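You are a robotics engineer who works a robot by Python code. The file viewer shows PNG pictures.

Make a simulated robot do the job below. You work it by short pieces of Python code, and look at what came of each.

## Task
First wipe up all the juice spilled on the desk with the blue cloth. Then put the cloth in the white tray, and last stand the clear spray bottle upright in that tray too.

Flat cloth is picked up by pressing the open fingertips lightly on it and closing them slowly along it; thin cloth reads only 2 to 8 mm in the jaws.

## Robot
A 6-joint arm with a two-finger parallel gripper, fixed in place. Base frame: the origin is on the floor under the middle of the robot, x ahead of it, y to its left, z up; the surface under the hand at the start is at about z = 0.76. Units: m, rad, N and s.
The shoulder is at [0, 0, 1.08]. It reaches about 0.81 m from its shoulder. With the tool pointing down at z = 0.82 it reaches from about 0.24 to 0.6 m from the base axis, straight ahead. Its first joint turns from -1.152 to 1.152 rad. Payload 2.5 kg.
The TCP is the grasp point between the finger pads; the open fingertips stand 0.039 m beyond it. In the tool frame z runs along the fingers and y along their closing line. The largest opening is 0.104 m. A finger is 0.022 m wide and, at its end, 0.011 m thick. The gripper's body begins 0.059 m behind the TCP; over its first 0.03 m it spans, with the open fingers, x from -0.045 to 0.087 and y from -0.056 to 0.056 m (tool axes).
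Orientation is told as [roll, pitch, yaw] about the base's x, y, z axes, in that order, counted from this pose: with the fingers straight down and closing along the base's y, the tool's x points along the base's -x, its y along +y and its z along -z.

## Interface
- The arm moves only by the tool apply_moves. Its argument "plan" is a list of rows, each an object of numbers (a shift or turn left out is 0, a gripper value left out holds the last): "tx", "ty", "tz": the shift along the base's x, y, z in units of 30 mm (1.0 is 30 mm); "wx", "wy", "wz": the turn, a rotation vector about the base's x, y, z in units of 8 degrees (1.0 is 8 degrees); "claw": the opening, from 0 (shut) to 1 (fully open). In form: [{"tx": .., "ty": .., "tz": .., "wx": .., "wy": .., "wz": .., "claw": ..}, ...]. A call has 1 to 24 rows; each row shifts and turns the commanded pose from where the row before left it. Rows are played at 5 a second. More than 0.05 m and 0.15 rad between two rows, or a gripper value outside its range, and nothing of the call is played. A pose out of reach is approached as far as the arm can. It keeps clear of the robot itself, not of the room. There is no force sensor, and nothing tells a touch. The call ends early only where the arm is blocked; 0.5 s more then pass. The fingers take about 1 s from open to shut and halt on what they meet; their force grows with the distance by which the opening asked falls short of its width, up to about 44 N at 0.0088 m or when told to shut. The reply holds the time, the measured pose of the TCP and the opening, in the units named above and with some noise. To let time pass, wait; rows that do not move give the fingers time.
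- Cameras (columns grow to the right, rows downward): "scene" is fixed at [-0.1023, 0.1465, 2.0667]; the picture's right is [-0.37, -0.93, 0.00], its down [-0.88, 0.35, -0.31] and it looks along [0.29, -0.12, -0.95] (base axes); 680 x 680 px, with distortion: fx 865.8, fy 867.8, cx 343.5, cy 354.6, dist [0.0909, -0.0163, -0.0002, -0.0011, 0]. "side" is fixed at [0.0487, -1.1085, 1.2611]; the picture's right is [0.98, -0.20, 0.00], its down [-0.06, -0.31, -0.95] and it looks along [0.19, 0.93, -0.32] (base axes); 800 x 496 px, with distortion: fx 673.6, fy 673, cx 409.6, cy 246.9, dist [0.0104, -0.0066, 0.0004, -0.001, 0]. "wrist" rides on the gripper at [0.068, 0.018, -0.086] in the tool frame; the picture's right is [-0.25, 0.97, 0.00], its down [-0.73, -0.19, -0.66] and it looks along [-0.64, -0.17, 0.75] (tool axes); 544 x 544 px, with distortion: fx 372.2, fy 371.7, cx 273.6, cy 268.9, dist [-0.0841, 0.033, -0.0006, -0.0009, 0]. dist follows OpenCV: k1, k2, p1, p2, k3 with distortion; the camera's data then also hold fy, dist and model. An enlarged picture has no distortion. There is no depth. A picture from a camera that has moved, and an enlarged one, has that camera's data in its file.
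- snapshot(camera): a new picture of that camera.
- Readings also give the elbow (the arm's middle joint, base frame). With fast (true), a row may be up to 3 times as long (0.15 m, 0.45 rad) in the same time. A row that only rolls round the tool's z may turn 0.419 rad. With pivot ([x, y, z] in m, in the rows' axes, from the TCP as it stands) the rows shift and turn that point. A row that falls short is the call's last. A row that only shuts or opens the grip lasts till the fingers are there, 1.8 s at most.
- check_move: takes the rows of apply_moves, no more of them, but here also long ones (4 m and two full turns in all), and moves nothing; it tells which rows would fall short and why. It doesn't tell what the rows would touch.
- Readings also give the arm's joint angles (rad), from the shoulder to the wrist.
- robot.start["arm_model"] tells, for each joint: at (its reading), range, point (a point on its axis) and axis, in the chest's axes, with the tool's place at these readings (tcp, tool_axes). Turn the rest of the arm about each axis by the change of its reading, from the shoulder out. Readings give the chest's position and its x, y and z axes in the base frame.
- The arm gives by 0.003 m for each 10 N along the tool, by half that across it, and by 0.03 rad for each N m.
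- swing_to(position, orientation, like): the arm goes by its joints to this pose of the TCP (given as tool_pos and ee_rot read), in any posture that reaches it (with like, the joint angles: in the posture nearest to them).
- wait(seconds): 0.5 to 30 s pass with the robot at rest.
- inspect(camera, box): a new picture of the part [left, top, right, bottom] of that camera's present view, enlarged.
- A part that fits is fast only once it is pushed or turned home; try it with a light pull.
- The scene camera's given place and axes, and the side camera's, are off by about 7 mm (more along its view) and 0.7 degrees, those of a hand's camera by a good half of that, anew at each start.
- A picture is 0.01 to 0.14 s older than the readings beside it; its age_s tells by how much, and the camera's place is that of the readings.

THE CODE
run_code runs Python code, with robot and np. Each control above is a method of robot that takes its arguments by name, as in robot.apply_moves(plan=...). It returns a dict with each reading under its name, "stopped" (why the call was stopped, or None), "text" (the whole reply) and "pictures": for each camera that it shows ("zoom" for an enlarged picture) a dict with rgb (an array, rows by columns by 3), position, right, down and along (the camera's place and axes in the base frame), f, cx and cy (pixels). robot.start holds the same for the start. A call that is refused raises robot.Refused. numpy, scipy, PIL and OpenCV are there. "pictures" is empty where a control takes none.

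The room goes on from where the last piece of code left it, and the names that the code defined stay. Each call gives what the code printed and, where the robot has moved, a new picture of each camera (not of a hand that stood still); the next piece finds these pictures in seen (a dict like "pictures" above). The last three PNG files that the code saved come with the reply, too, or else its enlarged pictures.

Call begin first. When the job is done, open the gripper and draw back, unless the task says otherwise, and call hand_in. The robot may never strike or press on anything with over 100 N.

Request:
begin()

```text
The code runs in /workdir/runs/start0.
time_s: 0.0
tool_pos: [0.3496, 0.0757, 1.0425]
ee_rot: [-0.001, 0.001, -0.001]
width: 0.1039
joint angles: [-0.215, 0.3, 0.0, 1.901, -0.298, 1.101, -0.084]
elbow: [0.1206, 0.026, 1.3869]
chest position: [0.0001, -0.0004, 1.0805]
chest axes: [[1.0, -0.0002, 0.0], [0.0002, 1.0, 0.0], [0.0, 0.0, 1.0]]
at 0 s; pictures: scene, wrist, side
```

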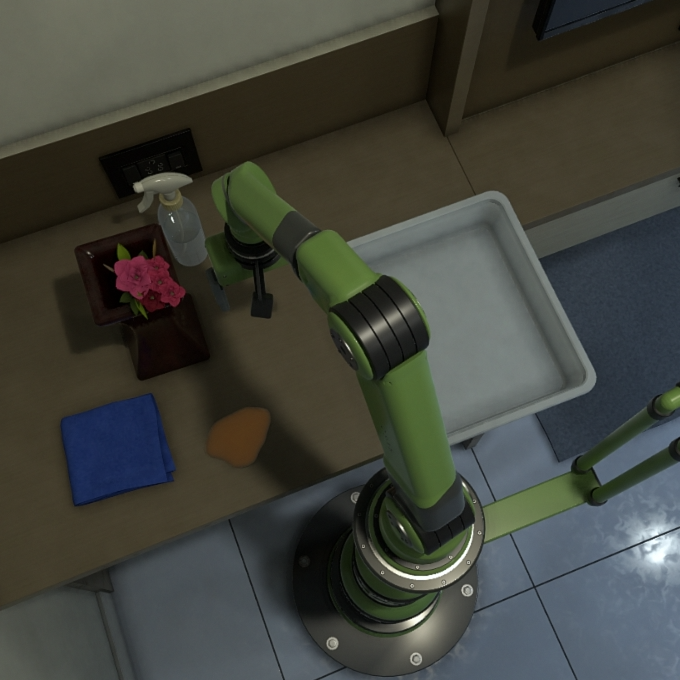

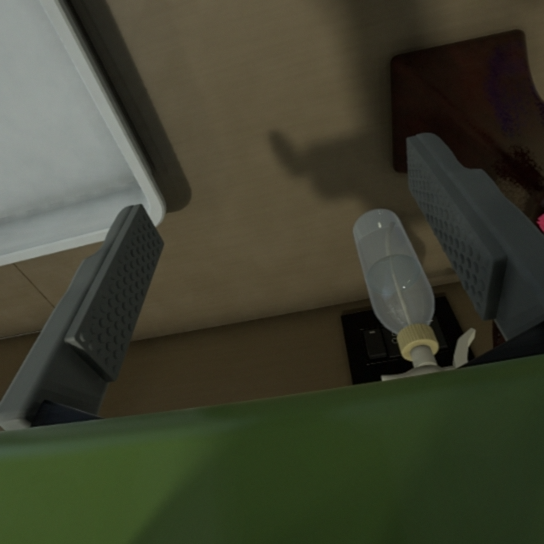

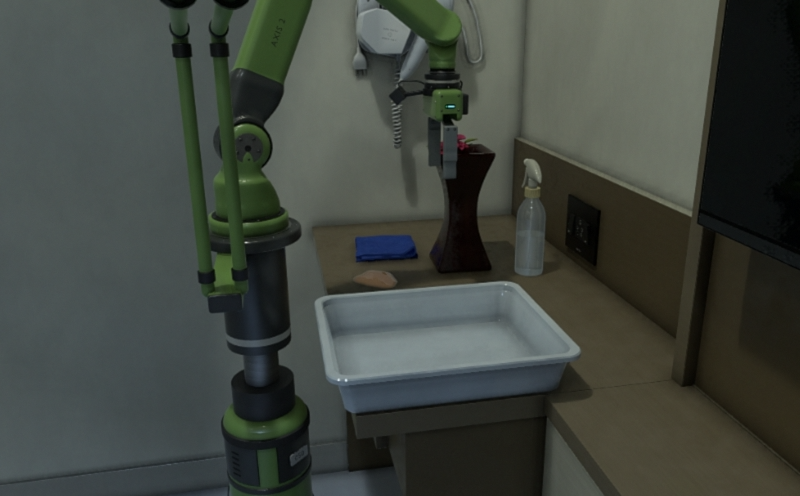

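```python
import json
print(robot.start.keys())
for k,v in robot.start.items():
    if k!='pictures': print(k, v)
for c,p in robot.start['pictures'].items():
    print(c,{k:v for k,v in p.items() if k!='rgb'})
r=robot.inspect(camera='scene',box=[40,330,300,590])
r=robot.inspect(camera='scene',box=[50,130,310,390])
r=robot.inspect(camera='side',box=[330,130,590,310])
```

```text
dict_keys(['stopped', 'text', 'time_s', 'tool_pos', 'ee_rot', 'width', 'joint angles', 'elbow', 'chest position', 'chest axes', 'pictures', 'arm_model'])
stopped None
text time_s: 0.0
tool_pos: [0.3496, 0.0757, 1.0425]
ee_rot: [-0.001, 0.001, -0.001]
width: 0.1039
joint angles: [-0.215, 0.3, 0.0, 1.901, -0.298, 1.101, -0.084]
elbow: [0.1206, 0.026, 1.3869]
chest position: [0.0001, -0.0004, 1.0805]
chest axes: [[1.0, -0.0002, 0.0], [0.0002, 1.0, 0.0], [0.0, 0.0, 1.0]]
time_s 0.0
tool_pos [0.3496, 0.0757, 1.0425]
ee_rot [-0.001, 0.001, -0.001]
width 0.1039
joint angles [-0.215, 0.3, 0.0, 1.901, -0.298, 1.101, -0.084]
elbow [0.1206, 0.026, 1.3869]
chest position [0.0001, -0.0004, 1.0805]
chest axes [[1.0, -0.0002, 0.0], [0.0002, 1.0, 0.0], [0.0, 0.0, 1.0]]
arm_model {'at': [-0.21433, 0.3002, 0.0, 1.90066, -0.29775, 1.10165, -0.0836], 'range': [[-1.11701, 1.11701], [-1.46608, 2.05949], [0.0, 0.0], [0.03491, 2.56563], [-2.86234, 2.86234], [-2.86234, 2.86234], [-3.00197, 3.00197]], 'point': [[0.0, 0.0, -0.115], [0.0, 0.0, 0.0], [0.0286, 0.0062, 0.0946], [0.1209, 0.0263, 0.3072], [0.2049, 0.0446, 0.2784], [0.3498, 0.0761, 0.1702], [0.3498, 0.0761, 0.1062]], 'axis': [[0.0, 0.0, -1.0], [-0.2127, 0.9771, 0.0], [0.0, 0.0, 0.0], [-0.2127, 0.9771, 0.0], [0.7895, 0.1718, -0.5892], [0.0726, 0.863, -0.5], [-0.0001, 0.0002, -1.0]], 'slides': [False, False, False, False, False, False, False], 'tcp': [0.3498, 0.0762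, -0.0383], 'tool_axes': [[-1.0, 0.0004, 0.0001], [0.0004, 1.0, 0.0002], [-0.0001, 0.0002, -1.0]]}
scene {'position': array([-0.1023,  0.1465,  2.0667]), 'right': array([-0.3684, -0.9297,  0.    ]), 'down': array([-0.8829,  0.3499, -0.3132]), 'along': array([ 0.2911, -0.1154, -0.9497]), 'f': 865.8, 'cx': 343.5, 'cy': 354.6, 'fy': 867.8, 'dist': array([ 0.0909, -0.0163, -0.0002, -0.0011,  0.    ]), 'model': 'radial', 'age_s': 0.096}
wrist {'position': array([0.2816, 0.0939, 1.1278]), 'right': array([2.543e-01, 9.671e-01, 8.000e-04]), 'down': array([ 0.7289, -0.1921,  0.6571]), 'along': array([ 0.6357, -0.1665, -0.7537]), 'f': 372.2, 'cx': 273.6, 'cy': 268.9, 'fy': 371.7, 'dist': array([-0.0841,  0.033 , -0.0006, -0.0009,  0.    ]), 'model': 'radial', 'age_s': 0.071}
side {'position': array([ 0.0487, -1.1085,  1.2611]), 'right': array([ 0.9804, -0.1972,  0.    ]), 'down': array([-0.0629, -0.3128, -0.9477]), 'along': array([ 0.1869,  0.9291, -0.3191]), 'f': 673.6, 'cx': 409.6, 'cy': 246.9, 'fy': 673.0, 'dist': array([ 0.0104, -0.0066,  0.0004, -0.001 ,  0.    ]), 'model': 'radial', 'age_s': 0.077}
at 0 s; pictures: 002_zoom.png, 003_zoom.png, 004_zoom.png
```

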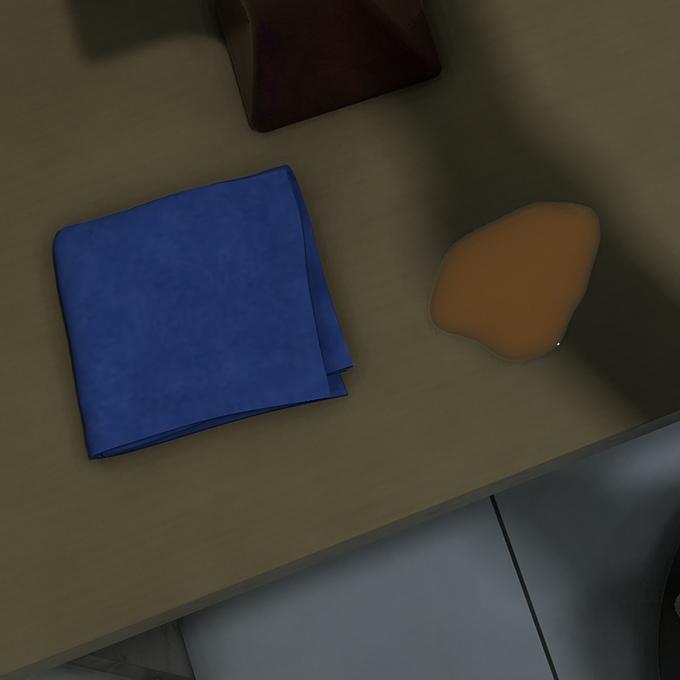

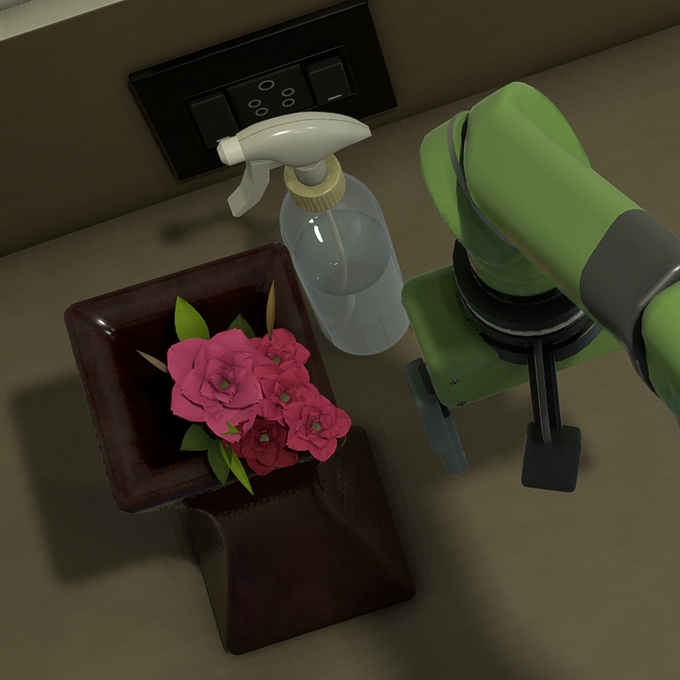

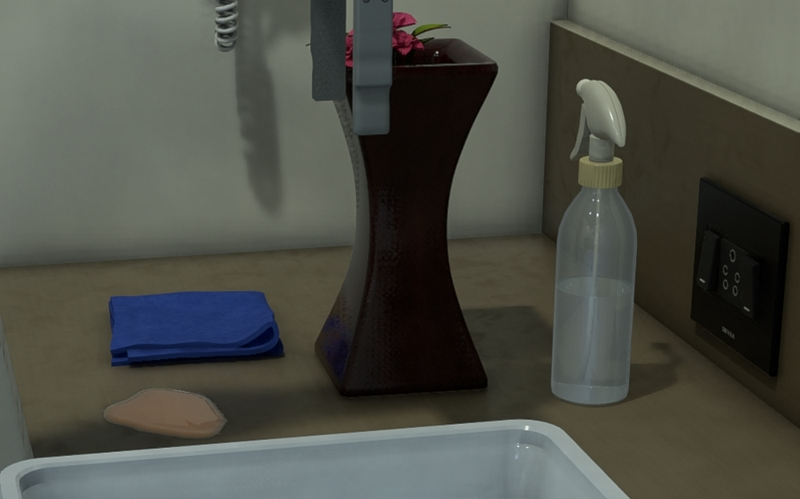

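```python
import cv2
from scipy.spatial.transform import Rotation as Rot
from PIL import Image
np.set_printoptions(precision=4,suppress=True)
def ray(p,u,v):
    f=p['f'];fy=p.get('fy',f)
    K=np.array([[f,0,p['cx']],[0,fy,p['cy']],[0,0,1.]])
    d=p.get('dist',None)
    if d is None: d=np.zeros(5)
    x,y=cv2.undistortPoints(np.array([[[u,v]]],float),K,np.array(d,float))[0,0]
    r=x*np.array(p['right'])+y*np.array(p['down'])+np.array(p['along'])
    return np.array(p['position']),r/np.linalg.norm(r)
def onz(p,u,v,z=0.76):
    o,r=ray(p,u,v); return o+r*(z-o[2])/r[2]
def proj(p,X):
    X=np.atleast_2d(np.array(X,float))-np.array(p['position'])
    c=np.stack([X@p['right'],X@p['down'],X@p['along']],1)
    f=p['f'];fy=p.get('fy',f)
    K=np.array([[f,0,p['cx']],[0,fy,p['cy']],[0,0,1.]])
    d=p.get('dist',None)
    if d is None: d=np.zeros(5)
    return cv2.projectPoints(c,np.zeros(3),np.zeros(3),K,np.array(d,float))[0][:,0]
def tri(obs):
    A=np.zeros((3,3));b=np.zeros(3);rs=[]
    for p,u,v in obs:
        o,r=ray(p,u,v);M=np.eye(3)-np.outer(r,r);A+=M;b+=M@o;rs.append((o,M))
    X=np.linalg.solve(A,b)
    return X,[round(float(np.linalg.norm(M@(X-o))),4) for o,M in rs]
S0=robot.start['pictures']
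sc,sd,wr=S0['scene'],S0['side'],S0['wrist']
def z1(u,v): return (40+u*260/680,330+v*260/680)
def z2(u,v): return (50+u*260/680,130+v*260/680)
def z3(u,v): return (330+u*260/800,130+v*260/800)
print('cloth');
for q in [(55,232),(290,166),(353,368),(346,395),(90,458)]: print(onz(sc,*z1(*q),0.765))
print('cloth side')
for q in [(110,297),(262,292),(284,356),(112,365)]: print(onz(sd,*z3(*q),0.765))
print('spill')
for q in [(431,312),(450,248),(535,203),(595,210),(588,280),(558,347),(520,359),(470,338)]: print(onz(sc,*z1(*q)))
print('spill side')
for q in [(105,413),(160,389),(226,420),(205,438)]: print(onz(sd,*z3(*q)))
print('vase base',onz(sc,*z2(232,654)),onz(sc,*z2(415,597)),onz(sc,*z2(365,428)))
print('vase base side',onz(sd,*z3(316,350)),onz(sd,*z3(342,395)),onz(sd,*z3(487,387)))
print('vase corner',tri([(sc,*z2(415,597)),(sd,*z3(342,395))]))
print('vase top',tri([(sc,*z2(283,243)),(sd,*z3(497,66))]))
print('bottle collar',tri([(sc,*z2(315,182)),(sd,*z3(601,171)),(wr,418,342)]))
print('bottle nozzle',tri([(sc,*z2(222,151)),(sd,*z3(581,87))]))
print('desk edge',onz(sc,0,605),onz(sc,380,458))
print('tray',tri([(sc,500,193),(sd,580,351)]),tri([(sc,594,385),(sd,332,381)]))
print('tray corner far',tri([(wr,160,218),(sd,514,283)]))
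```

```text
cloth
[0.36   0.4279 0.765 ]
[0.3479 0.2896 0.765 ]
[0.2193 0.2924 0.765 ]
[0.2059 0.3009 0.765 ]
[0.2257 0.445  0.765 ]
cloth side
[0.2622 0.5168 0.765 ]
[0.388  0.5061 0.765 ]
[0.3699 0.3387 0.765 ]
[0.2398 0.3433 0.765 ]
spill
[0.2349 0.2408 0.76  ]
[0.2671 0.2182 0.76  ]
[0.2744 0.1627 0.76  ]
[0.2572 0.131  0.76  ]
[0.2189 0.1493 0.76  ]
[0.188 0.179 0.76 ]
[0.1896 0.2018 0.76  ]
[0.212  0.2247 0.76  ]
spill side
[0.2225 0.2546 0.76  ]
[0.2685 0.2972 0.76  ]
[0.3033 0.2238 0.76  ]
[0.2826 0.1919 0.76  ]
vase base [0.3774 0.3011 0.76  ] [0.3712 0.1884 0.76  ] [0.4866 0.1814 0.76  ]
vase base side [0.4004 0.3626 0.76  ] [0.3951 0.2584 0.76  ] [0.503  0.2545 0.76  ]
vase corner (array([0.37  , 0.1868, 0.7841]), [0.0072, 0.0072])
vase top (array([0.4805, 0.1816, 1.0119]), [0.004, 0.004])
bottle collar (array([0.5459, 0.1517, 0.9438]), [0.0062, 0.0042, 0.0054])
bottle nozzle (array([0.5482, 0.196 , 0.9945]), [0.0077, 0.0077])
desk edge [0.13   0.5802 0.76  ] [ 0.1235 -0.003   0.76  ]
tray (array([ 0.4404, -0.3372,  0.8278]), [0.003, 0.003]) (array([ 0.1003, -0.3347,  0.8191]), [0.002, 0.002])
tray corner far (array([ 0.4463, -0.064 ,  0.823 ]), [0.0002, 0.0002])
at 0 s; pictures: none, as the robot has not moved
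```

```python
R0=np.array([[-1,0,0],[0,1,0],[0,0,-1.]])
last=robot.start
def cur():
    return np.array(last['tool_pos'],float), Rot.from_euler('xyz',last['ee_rot'])
def rows_to(p0,r0,p1,r1,step=0.03,astep=0.12,claw=None):
    d=np.array(p1,float)-p0; w=(r1*r0.inv()).as_rotvec()
    n=int(max(1,np.ceil(np.linalg.norm(d)/step),np.ceil(np.linalg.norm(w)/astep)))
    row=dict(tx=d[0]/n/0.03,ty=d[1]/n/0.03,tz=d[2]/n/0.03,wx=np.degrees(w[0])/n/8,wy=np.degrees(w[1])/n/8,wz=np.degrees(w[2])/n/8)
    row={k:float(v) for k,v in row.items()}
    if claw is not None: row['claw']=claw
    return [dict(row) for _ in range(n)]
def show(r):
    print({k:r.get(k) for k in ['time_s','tool_pos','ee_rot','width','joint angles','stopped']})
def play(rows,quiet=False):
    global last
    for i in range(0,len(rows),24):
        last=robot.apply_moves(plan=rows[i:i+24])
        if last['stopped']:
            print('STOPPED',last['text']);break
    if not quiet: show(last)
    return last
def E(r,p,y): return Rot.from_euler('xyz',[r,p,y],degrees=True)
def goto(p,r=None,step=0.03,astep=0.12,claw=None,quiet=False):
    p0,r0=cur()
    if r is None: r=r0
    return play(rows_to(p0,r0,p,r,step,astep,claw),quiet)
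def chk(p,r):
    p0,r0=cur()
    print(robot.check_move(plan=rows_to(p0,r0,p,r,0.2,0.5))['text'])
V=[]
def snapall():
    d={c:robot.snapshot(camera=c)['pictures'][c] for c in ['scene','side','wrist']}
    d['last']=last; V.append(d); return d
V.append(dict(S0,last=robot.start))
goto([0.25,0.10,1.06],E(0,0,0))
print(last['text']); print(last['pictures'].keys())
snapall()
chk([0.21,0.22,1.04],E(0,0,0))
```

```text
{'time_s': 1.3, 'tool_pos': [0.25, 0.1016, 1.0592], 'ee_rot': [-0.001, -0.001, -0.002], 'width': 0.1039, 'joint angles': [-0.384, 0.031, 0.0, 2.189, -0.291, 1.077, 0.096], 'stopped': None}
time_s: 1.3
tool_pos: [0.25, 0.1016, 1.0592]
ee_rot: [-0.001, -0.001, -0.002]
width: 0.1039
joint angles: [-0.384, 0.031, 0.0, 2.189, -0.291, 1.077, 0.096]
elbow: [0.0334, 0.0142, 1.4066]
joints allow a turn about the tool's z of: [2.793, -2.967]
chest position: [0.0001, -0.0004, 1.0805]
chest axes: [[1.0, 0.0, 0.0], [0.0, 1.0, 0.0], [0.0, 0.0, 1.0]]
dict_keys([])
every row is in reach
at 1 s; pictures: scene, wrist, side
```

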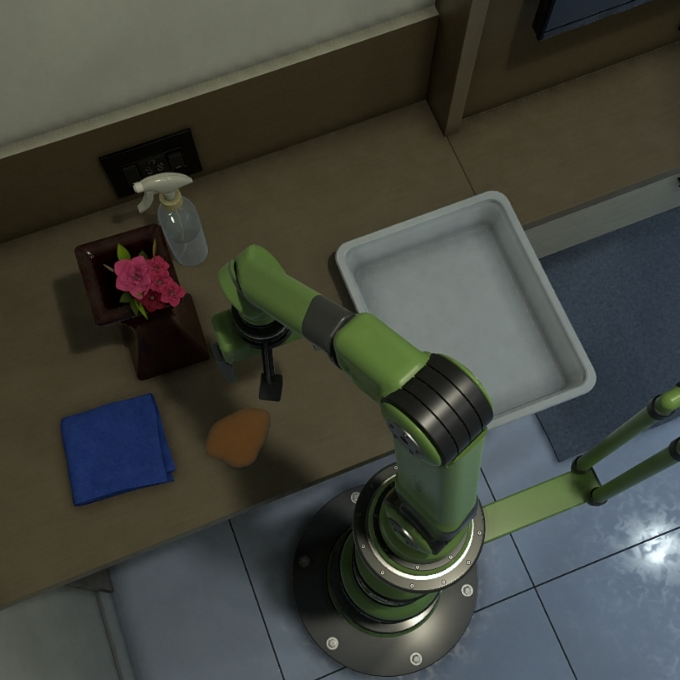

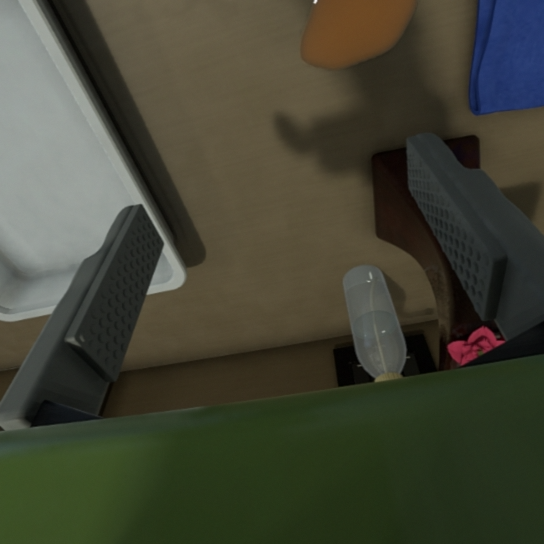

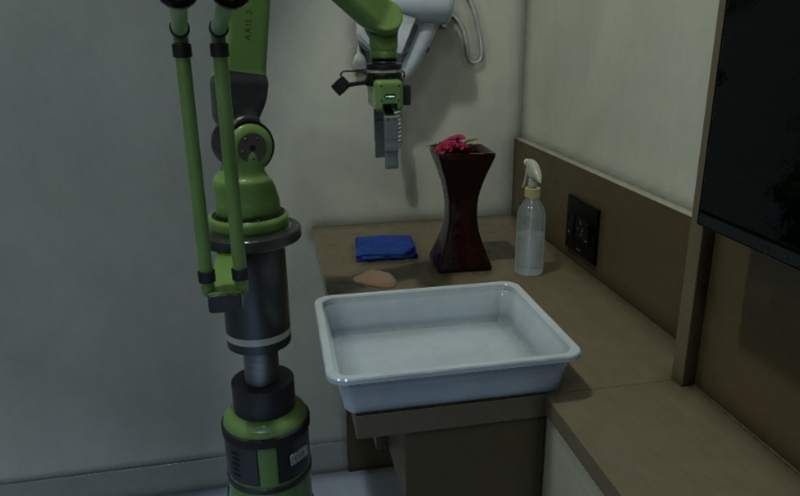

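```python
def save(p,name,scale=1):
    im=Image.fromarray(p['rgb'])
    if scale!=1: im=im.resize((int(im.width*scale),int(im.height*scale)),Image.LANCZOS)
    im.save(name)
goto([0.20,0.22,1.04],E(0,0,0))
d=snapall(); save(d['wrist'],'w2.png')
goto([0.18,0.33,1.03],E(0,0,0))
d=snapall(); save(d['wrist'],'w3.png')
goto([0.20,0.38,0.93],E(0,0,0))
d=snapall()
```

```text
{'time_s': 2.8, 'tool_pos': [0.2006, 0.2194, 1.0403], 'ee_rot': [-0.002, 0.001, -0.002], 'width': 0.1039, 'joint angles': [-0.833, 0.14, 0.0, 2.135, -0.274, 1.014, 0.564], 'stopped': None}
{'time_s': 4.2, 'tool_pos': [0.1789, 0.3304, 1.0302], 'ee_rot': [-0.002, 0.001, -0.001], 'width': 0.1039, 'joint angles': [-1.075, 0.365, 0.0, 1.847, -0.295, 1.089, 0.782], 'stopped': None}
{'time_s': 5.5, 'tool_pos': [0.2003, 0.3791, 0.9291], 'ee_rot': [0.004, -0.001, 0.008], 'width': 0.1039, 'joint angles': [-1.082, 0.674, 0.0, 1.735, -0.222, 0.846, 0.853], 'stopped': None}
at 5 s; pictures: scene, wrist, side, w2.png, w3.png
```

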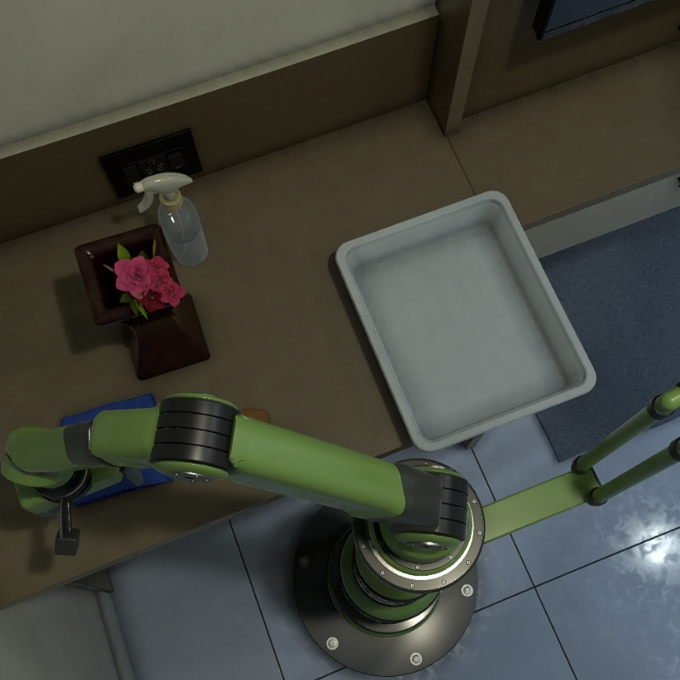

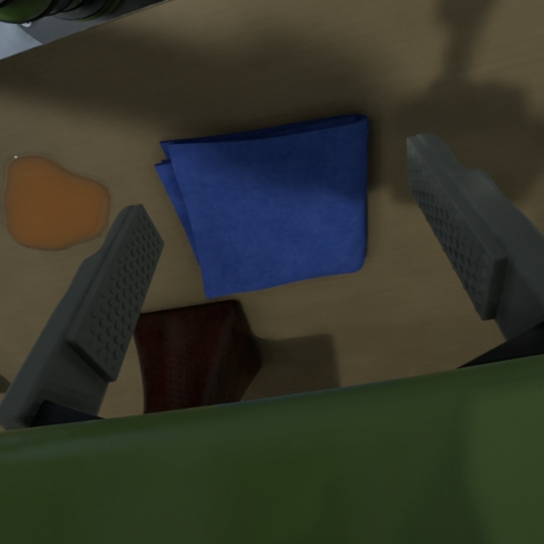

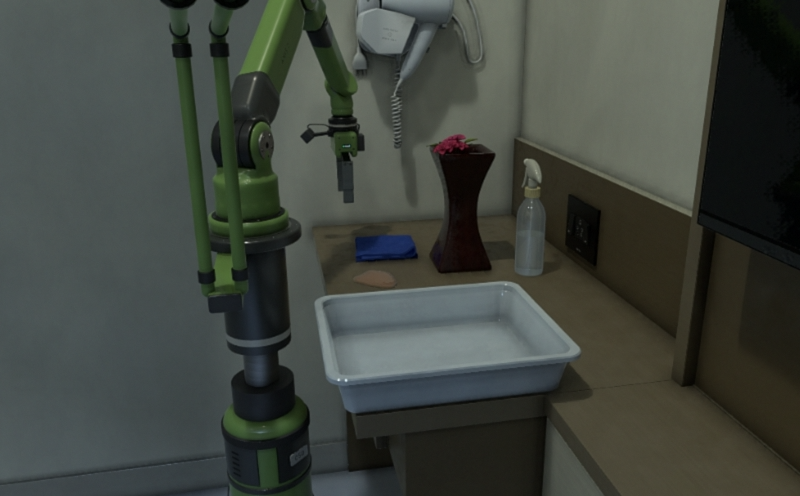

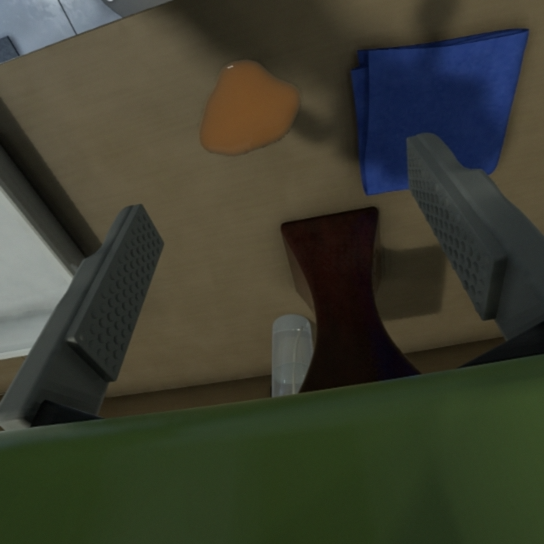

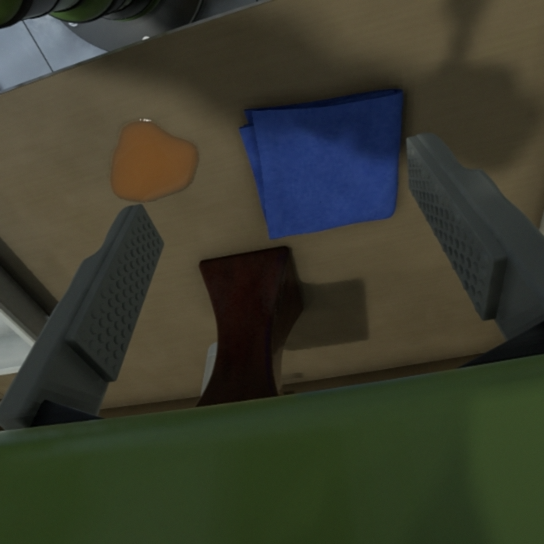

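```python
W=[v['wrist'] for v in V]
print('cloth c1',tri([(W[2],359,52),(W[3],245,110),(W[4],160,142)]))
print('cloth c1b',tri([(W[2],352,70),(W[3],239,128),(W[4],154,165)]))
print('cloth c2',tri([(W[2],528,29),(W[3],403,90),(W[4],367,115)]))
print('cloth c3',tri([(W[1],474,115),(W[2],366,195),(W[3],271,239),(W[4],207,297)]))
print('cloth c4',tri([(W[3],394,215),(W[4],362,269)]))
print('vase A',tri([(W[0],391,57),(W[1],372,154),(W[2],281,224),(W[3],199,262)]))
print('vase B',tri([(W[0],523,30),(W[1],478,135),(W[2],378,207),(W[3],290,246),(W[4],238,300)]))
def spillmask(rgb):
    h=cv2.cvtColor(rgb,cv2.COLOR_RGB2HSV)
    m=((h[...,0]<17)&(h[...,0]>7)&(h[...,1]>140)&(h[...,2]>70)).astype(np.uint8)
    return m
cs=[]
for p in [W[2],W[3],W[4],sc]:
    m=spillmask(p['rgb']);n,l,st,ce=cv2.connectedComponentsWithStats(m)
    i=1+np.argmax(st[1:,4]);print(st[i],ce[i]);cs.append((p,*ce[i]))
print(tri(cs[:3]),tri(cs))
r=robot.inspect(camera='wrist',box=[130,80,400,350])
```

```text
cloth c1 (array([0.2138, 0.2933, 0.7586]), [0.0004, 0.0002, 0.0002])
cloth c1b (array([0.226 , 0.2843, 0.7659]), [0.0004, 0.0006, 0.0004])
cloth c2 (array([0.2303, 0.4381, 0.7611]), [0.0004, 0.0007, 0.0004])
cloth c3 (array([0.3487, 0.2808, 0.7794]), [0.0038, 0.0007, 0.0021, 0.0015])
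cloth c4 (array([0.3591, 0.4201, 0.7711]), [0.0003, 0.0003])
vase A (array([0.3762, 0.1801, 0.7568]), [0.001, 0.0027, 0.0017, 0.002])
vase B (array([0.3828, 0.2964, 0.7549]), [0.0012, 0.0028, 0.0007, 0.0013, 0.0019])
[ 202   64   95   87 5723] [247.5586 109.6759]
[ 113  125   82   75 4415] [150.2163 162.7726]
[   8  161   97   87 6403] [ 51.7019 205.4159]
[ 209  411   57   53 2013] [238.841  436.3045]
(array([0.2395, 0.1822, 0.7567]), [0.0006, 0.0006, 0.0006]) (array([0.2371, 0.1847, 0.7611]), [0.0017, 0.0014, 0.0017, 0.0028])
at 5 s; pictures: 024_zoom.png
```

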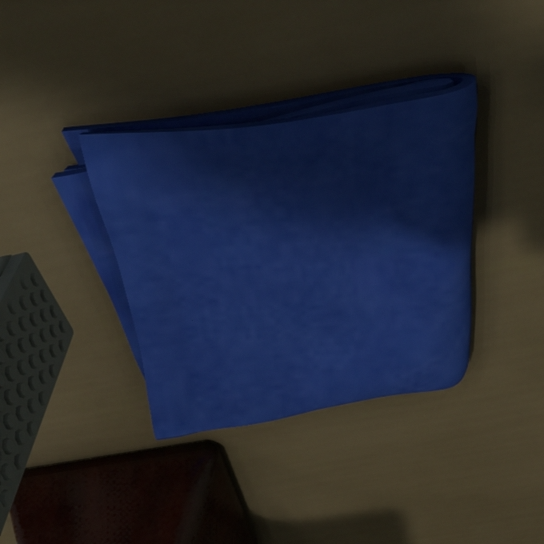

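```python
for p in [W[3],W[4]]:
    m=spillmask(p['rgb']);n,l,st,ce=cv2.connectedComponentsWithStats(m)
    i=1+np.argmax(st[1:,4]);c=cv2.findContours((l==i).astype(np.uint8),cv2.RETR_EXTERNAL,cv2.CHAIN_APPROX_NONE)[0][0][:,0]
    P=np.array([onz(p,u,v,0.758) for u,v in c]);print(P.min(0),P.max(0))
spill0=P
goto([0.283,0.362,0.86],E(0,0,-5),step=0.02,claw=0.8)
d=snapall()
r=robot.inspect(camera='side',box=[300,90,540,290])
r=robot.inspect(camera='scene',box=[0,230,280,510])
```

```text
[0.1995 0.1296 0.758 ] [0.2753 0.2306 0.758 ]
[0.1998 0.1319 0.758 ] [0.277  0.2315 0.758 ]
{'time_s': 7.1, 'tool_pos': [0.2833, 0.361, 0.8606], 'ee_rot': [0.0, -0.002, -0.093], 'width': 0.0829, 'joint angles': [-0.908, 0.89, 0.0, 1.599, -0.197, 0.757, 0.805], 'stopped': None}
at 7 s; pictures: scene, wrist, side, 029_zoom.png, 030_zoom.png
```

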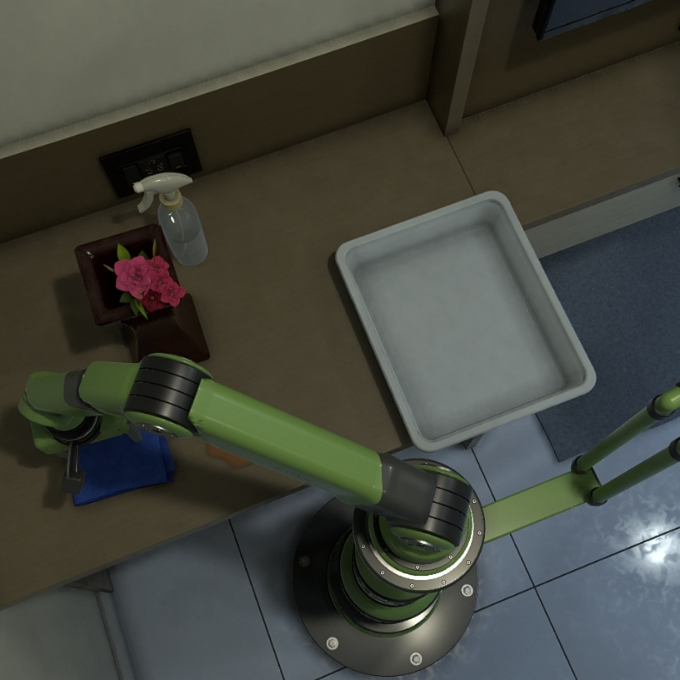

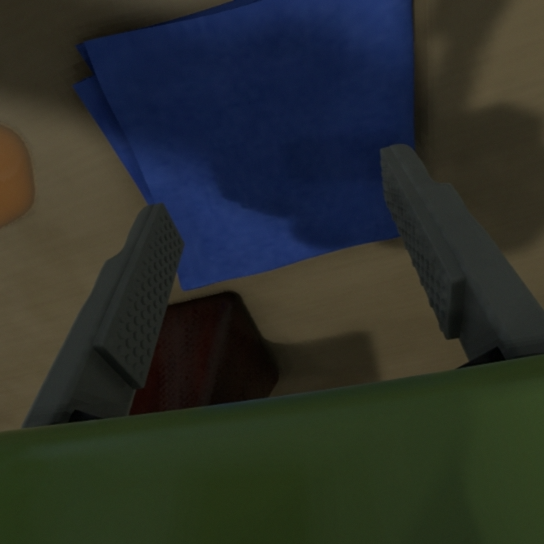

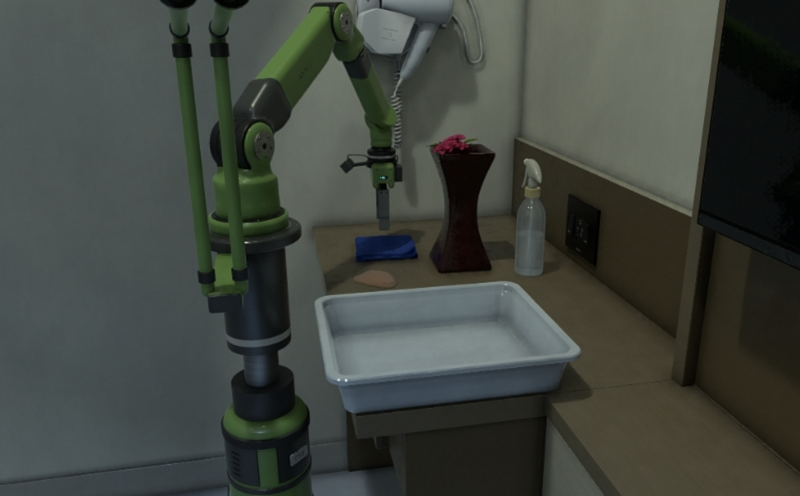

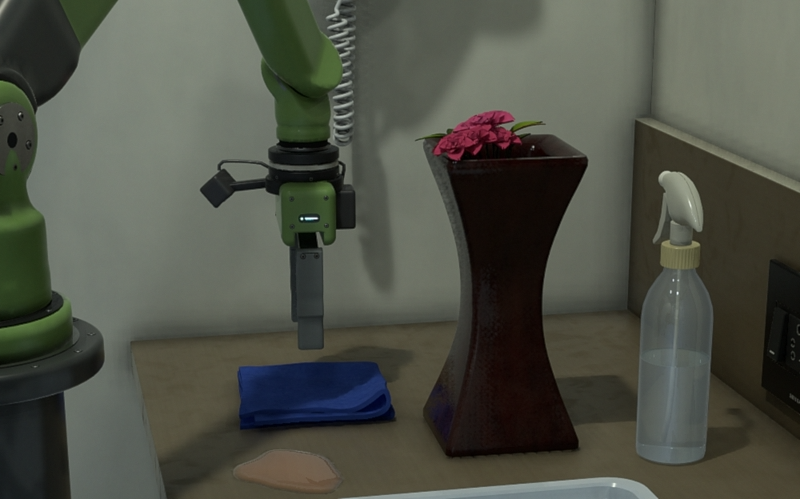

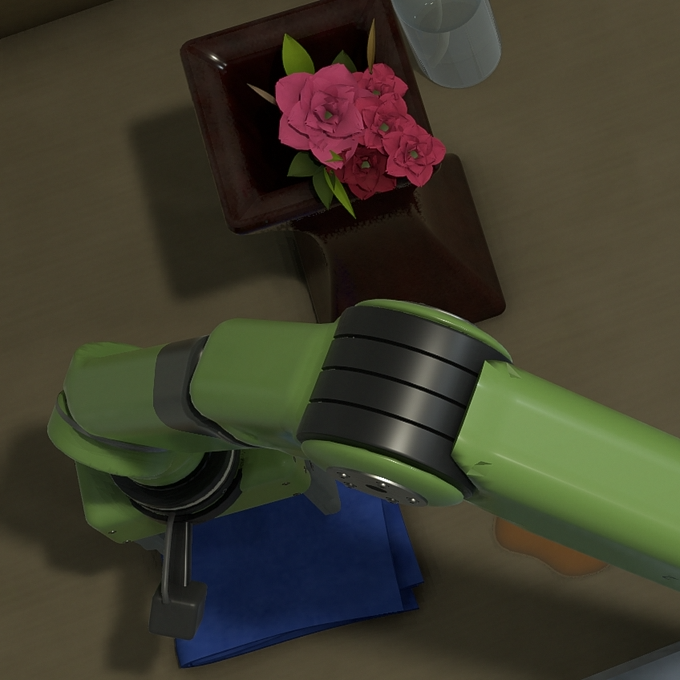

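```python
def rel(dx=0,dy=0,dz=0,n=1,claw=None,quiet=True):
    row=dict(tx=dx/n/0.03,ty=dy/n/0.03,tz=dz/n/0.03)
    if claw is not None: row['claw']=claw
    return play([dict(row) for _ in range(n)],quiet)
def avgpos(n=3):
    global last
    P=[]
    for i in range(n):
        last=robot.wait(seconds=0.5);P.append(last['tool_pos']+last['ee_rot'])
    return np.mean(P,0)
goto([0.285,0.360,0.82],E(0,0,-5),step=0.01,claw=0.77)
p=avgpos();print(p)
z=p[2]
for i in range(7):
    rel(dz=-0.002);z-=0.002
    p=avgpos(2);print(round(z,4),p,round(p[2]-z,4))
r=robot.inspect(camera='side',box=[330,190,450,290])
```

```text
{'time_s': 8.5, 'tool_pos': [0.2852, 0.3612, 0.8198], 'ee_rot': [0.0, -0.002, -0.084], 'width': 0.0799, 'joint angles': [-0.904, 0.984, 0.0, 1.58, -0.175, 0.67, 0.819], 'stopped': None}
[ 0.2852  0.361   0.8198  0.     -0.002  -0.084 ]
0.8178 [ 0.2864  0.3625  0.8178  0.     -0.002  -0.084 ] 0.0
0.8158 [ 0.2846  0.3623  0.816   0.     -0.002  -0.084 ] 0.0002
0.8138 [ 0.285   0.3615  0.8153  0.     -0.002  -0.084 ] 0.0014
0.8118 [ 0.2853  0.3609  0.8116  0.     -0.002  -0.084 ] -0.0002
0.8098 [ 0.2845  0.3609  0.8108  0.     -0.002  -0.084 ] 0.001
0.8078 [ 0.2856  0.3606  0.808   0.     -0.002  -0.084 ] 0.0002
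0.8058 [ 0.2847  0.3605  0.8057  0.     -0.002  -0.084 ] -0.0001
at 21 s; pictures: scene, wrist, side, 057_zoom.png
```

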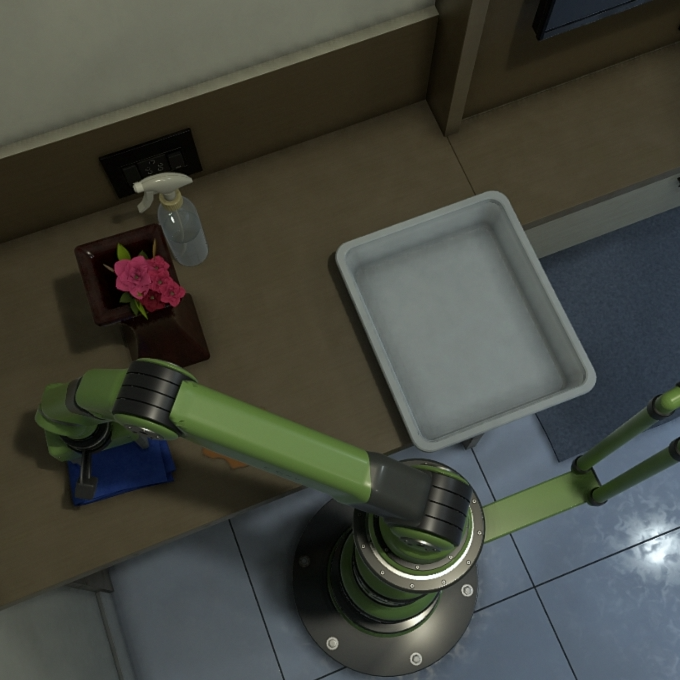

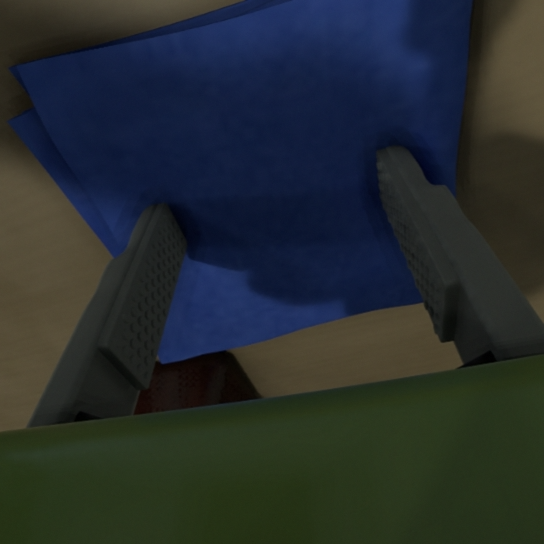

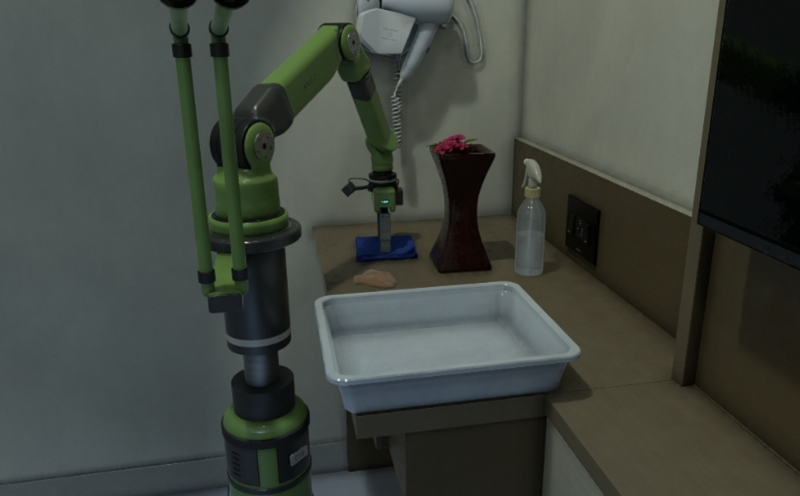

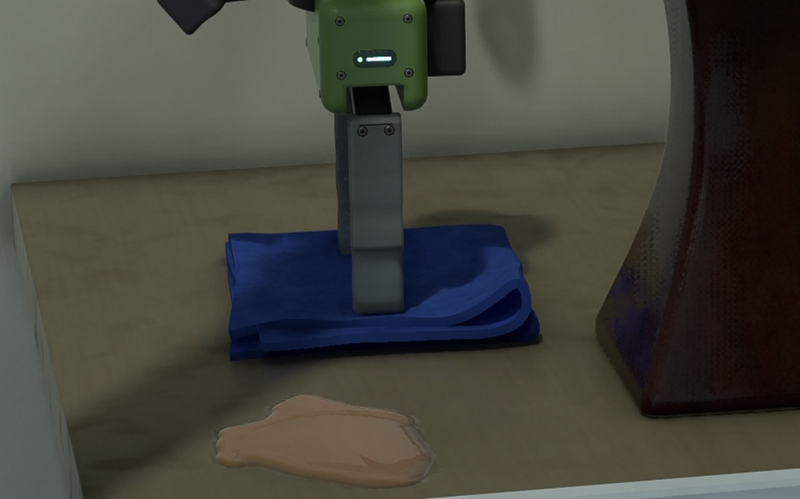

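```python
for i in range(3):
    rel(dz=-0.002);z-=0.002
    print(round(z,4),last['tool_pos'],last['ee_rot'],last['joint angles'],last['time_s'])
r=robot.inspect(camera='side',box=[330,190,450,290])
r=robot.inspect(camera='scene',box=[170,380,290,500])
```

```text
0.8038 [0.2842, 0.3614, 0.8047] [0.0, -0.002, -0.084] [-0.904, 1.021, 0.0, 1.573, -0.168, 0.637, 0.827] 21.4
0.8018 [0.2846, 0.3603, 0.8039] [0.0, -0.002, -0.084] [-0.904, 1.023, 0.0, 1.573, -0.166, 0.634, 0.827] 21.8
0.7998 [0.2854, 0.3611, 0.8032] [0.0, -0.002, -0.084] [-0.904, 1.025, 0.0, 1.571, -0.166, 0.632, 0.827] 22.3
at 22 s; pictures: scene, wrist, side, 062_zoom.png, 063_zoom.png
```

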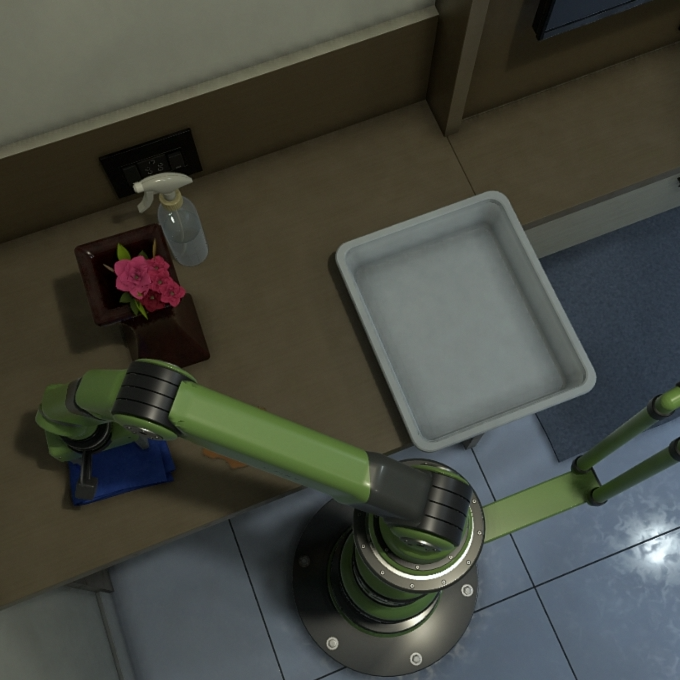

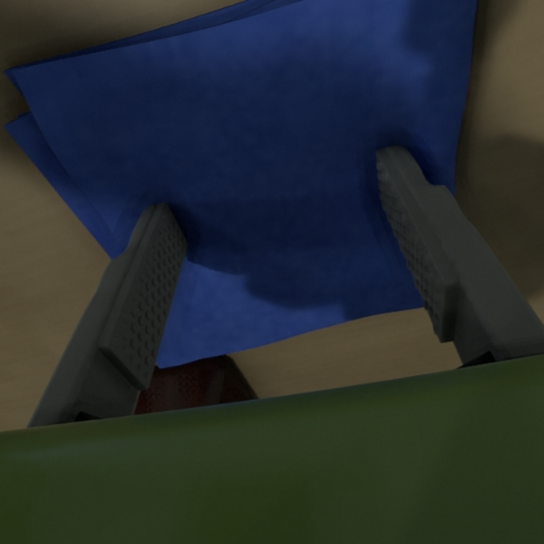

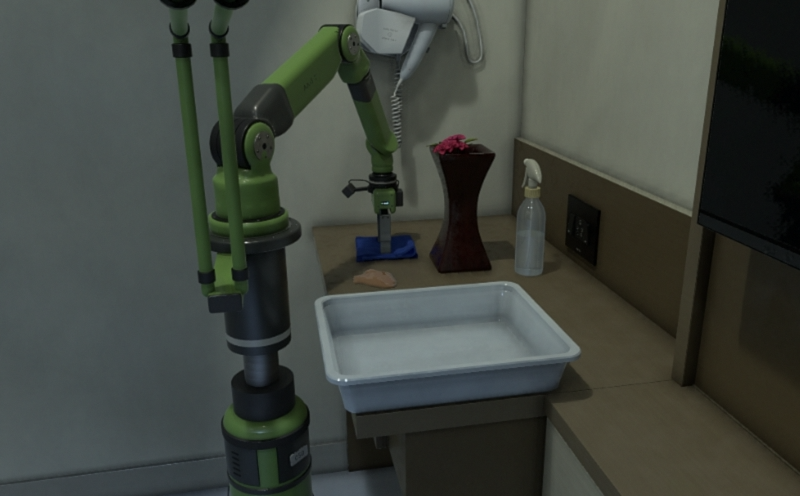

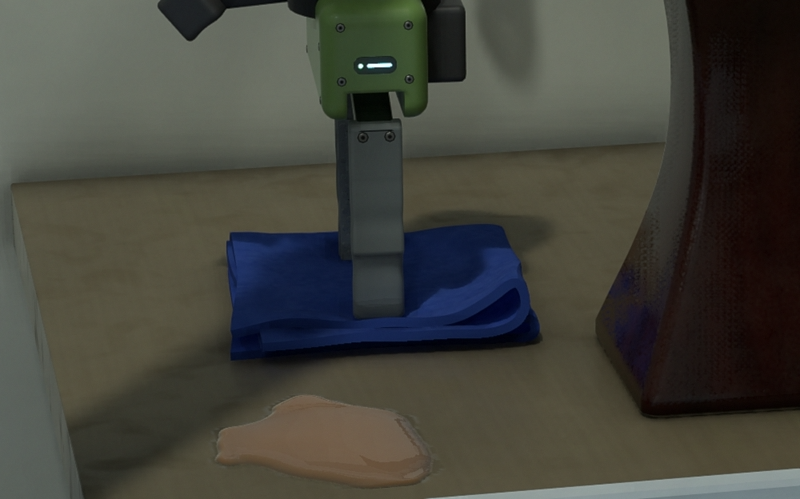

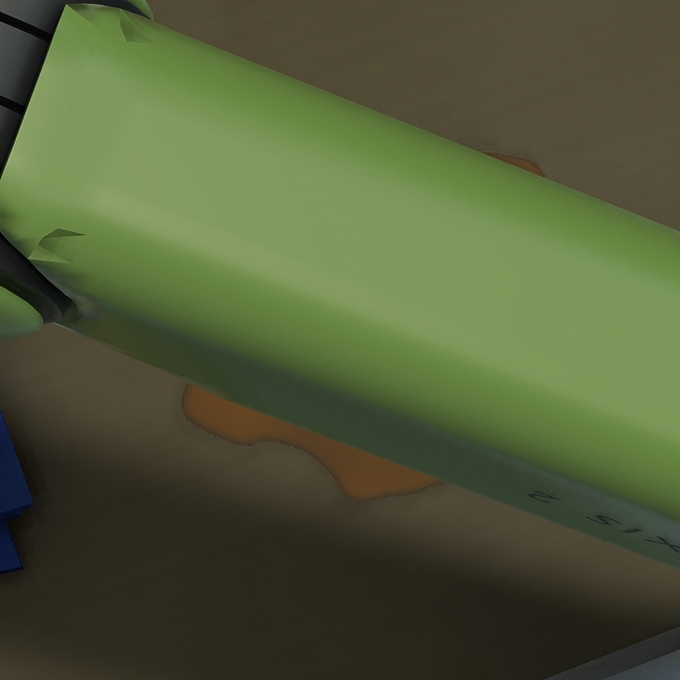

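```python
rel(dz=0.001);z+=0.001
play([dict(claw=float(c)) for c in np.linspace(0.72,0.0,16)]+[{}])
r=robot.inspect(camera='side',box=[330,190,450,290])
```

```text
{'time_s': 71.0, 'tool_pos': [0.2849, 0.3619, 0.8009], 'ee_rot': [0.002, 0.0, -0.082], 'width': 0.01, 'joint angles': [-0.902, 1.03, 0.0, 1.567, -0.159, 0.632, 0.82], 'stopped': None}
at 71 s; pictures: scene, wrist, side, 067_zoom.png
```

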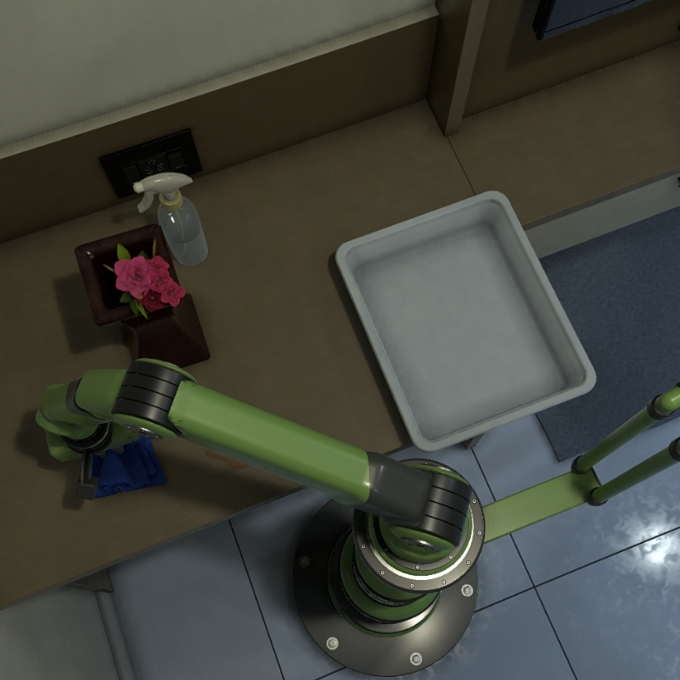

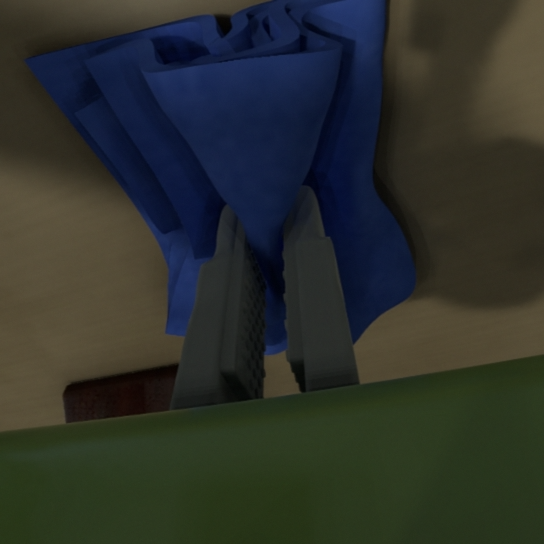

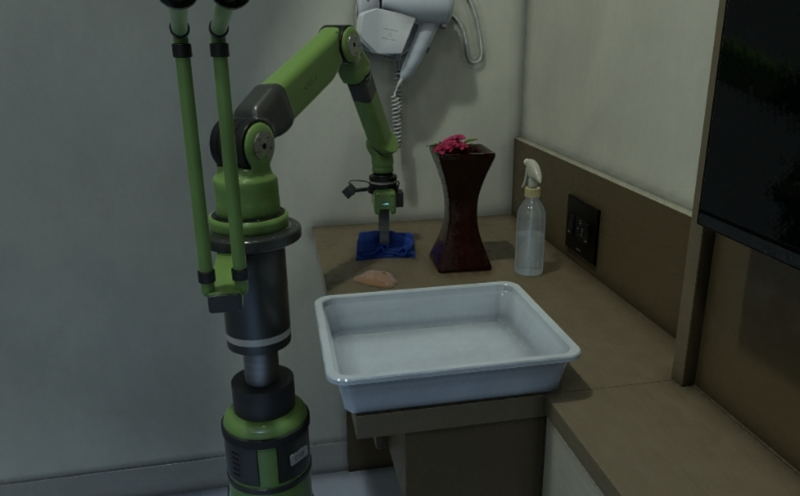

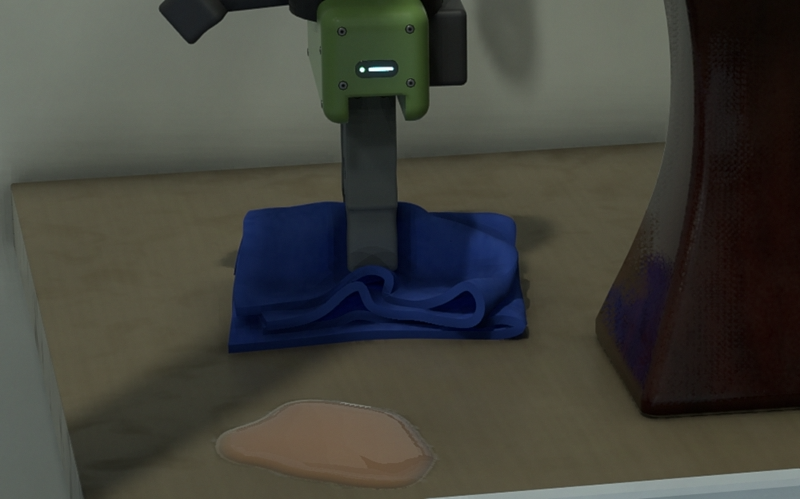

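```python
import time
t=time.time()
rel(dz=0.035,n=5,quiet=False);z+=0.035
r=robot.inspect(camera='side',box=[330,190,450,290])
r=robot.inspect(camera='scene',box=[30,380,290,520])
print(time.time()-t)
```

```text
{'time_s': 72.4, 'tool_pos': [0.2849, 0.3614, 0.8362], 'ee_rot': [0.001, 0.0, -0.082], 'width': 0.01, 'joint angles': [-0.902, 0.946, 0.0, 1.59, -0.18, 0.703, 0.801], 'stopped': None}
9.746943950653076
at 73 s; pictures: scene, wrist, side, 070_zoom.png, 071_zoom.png
```

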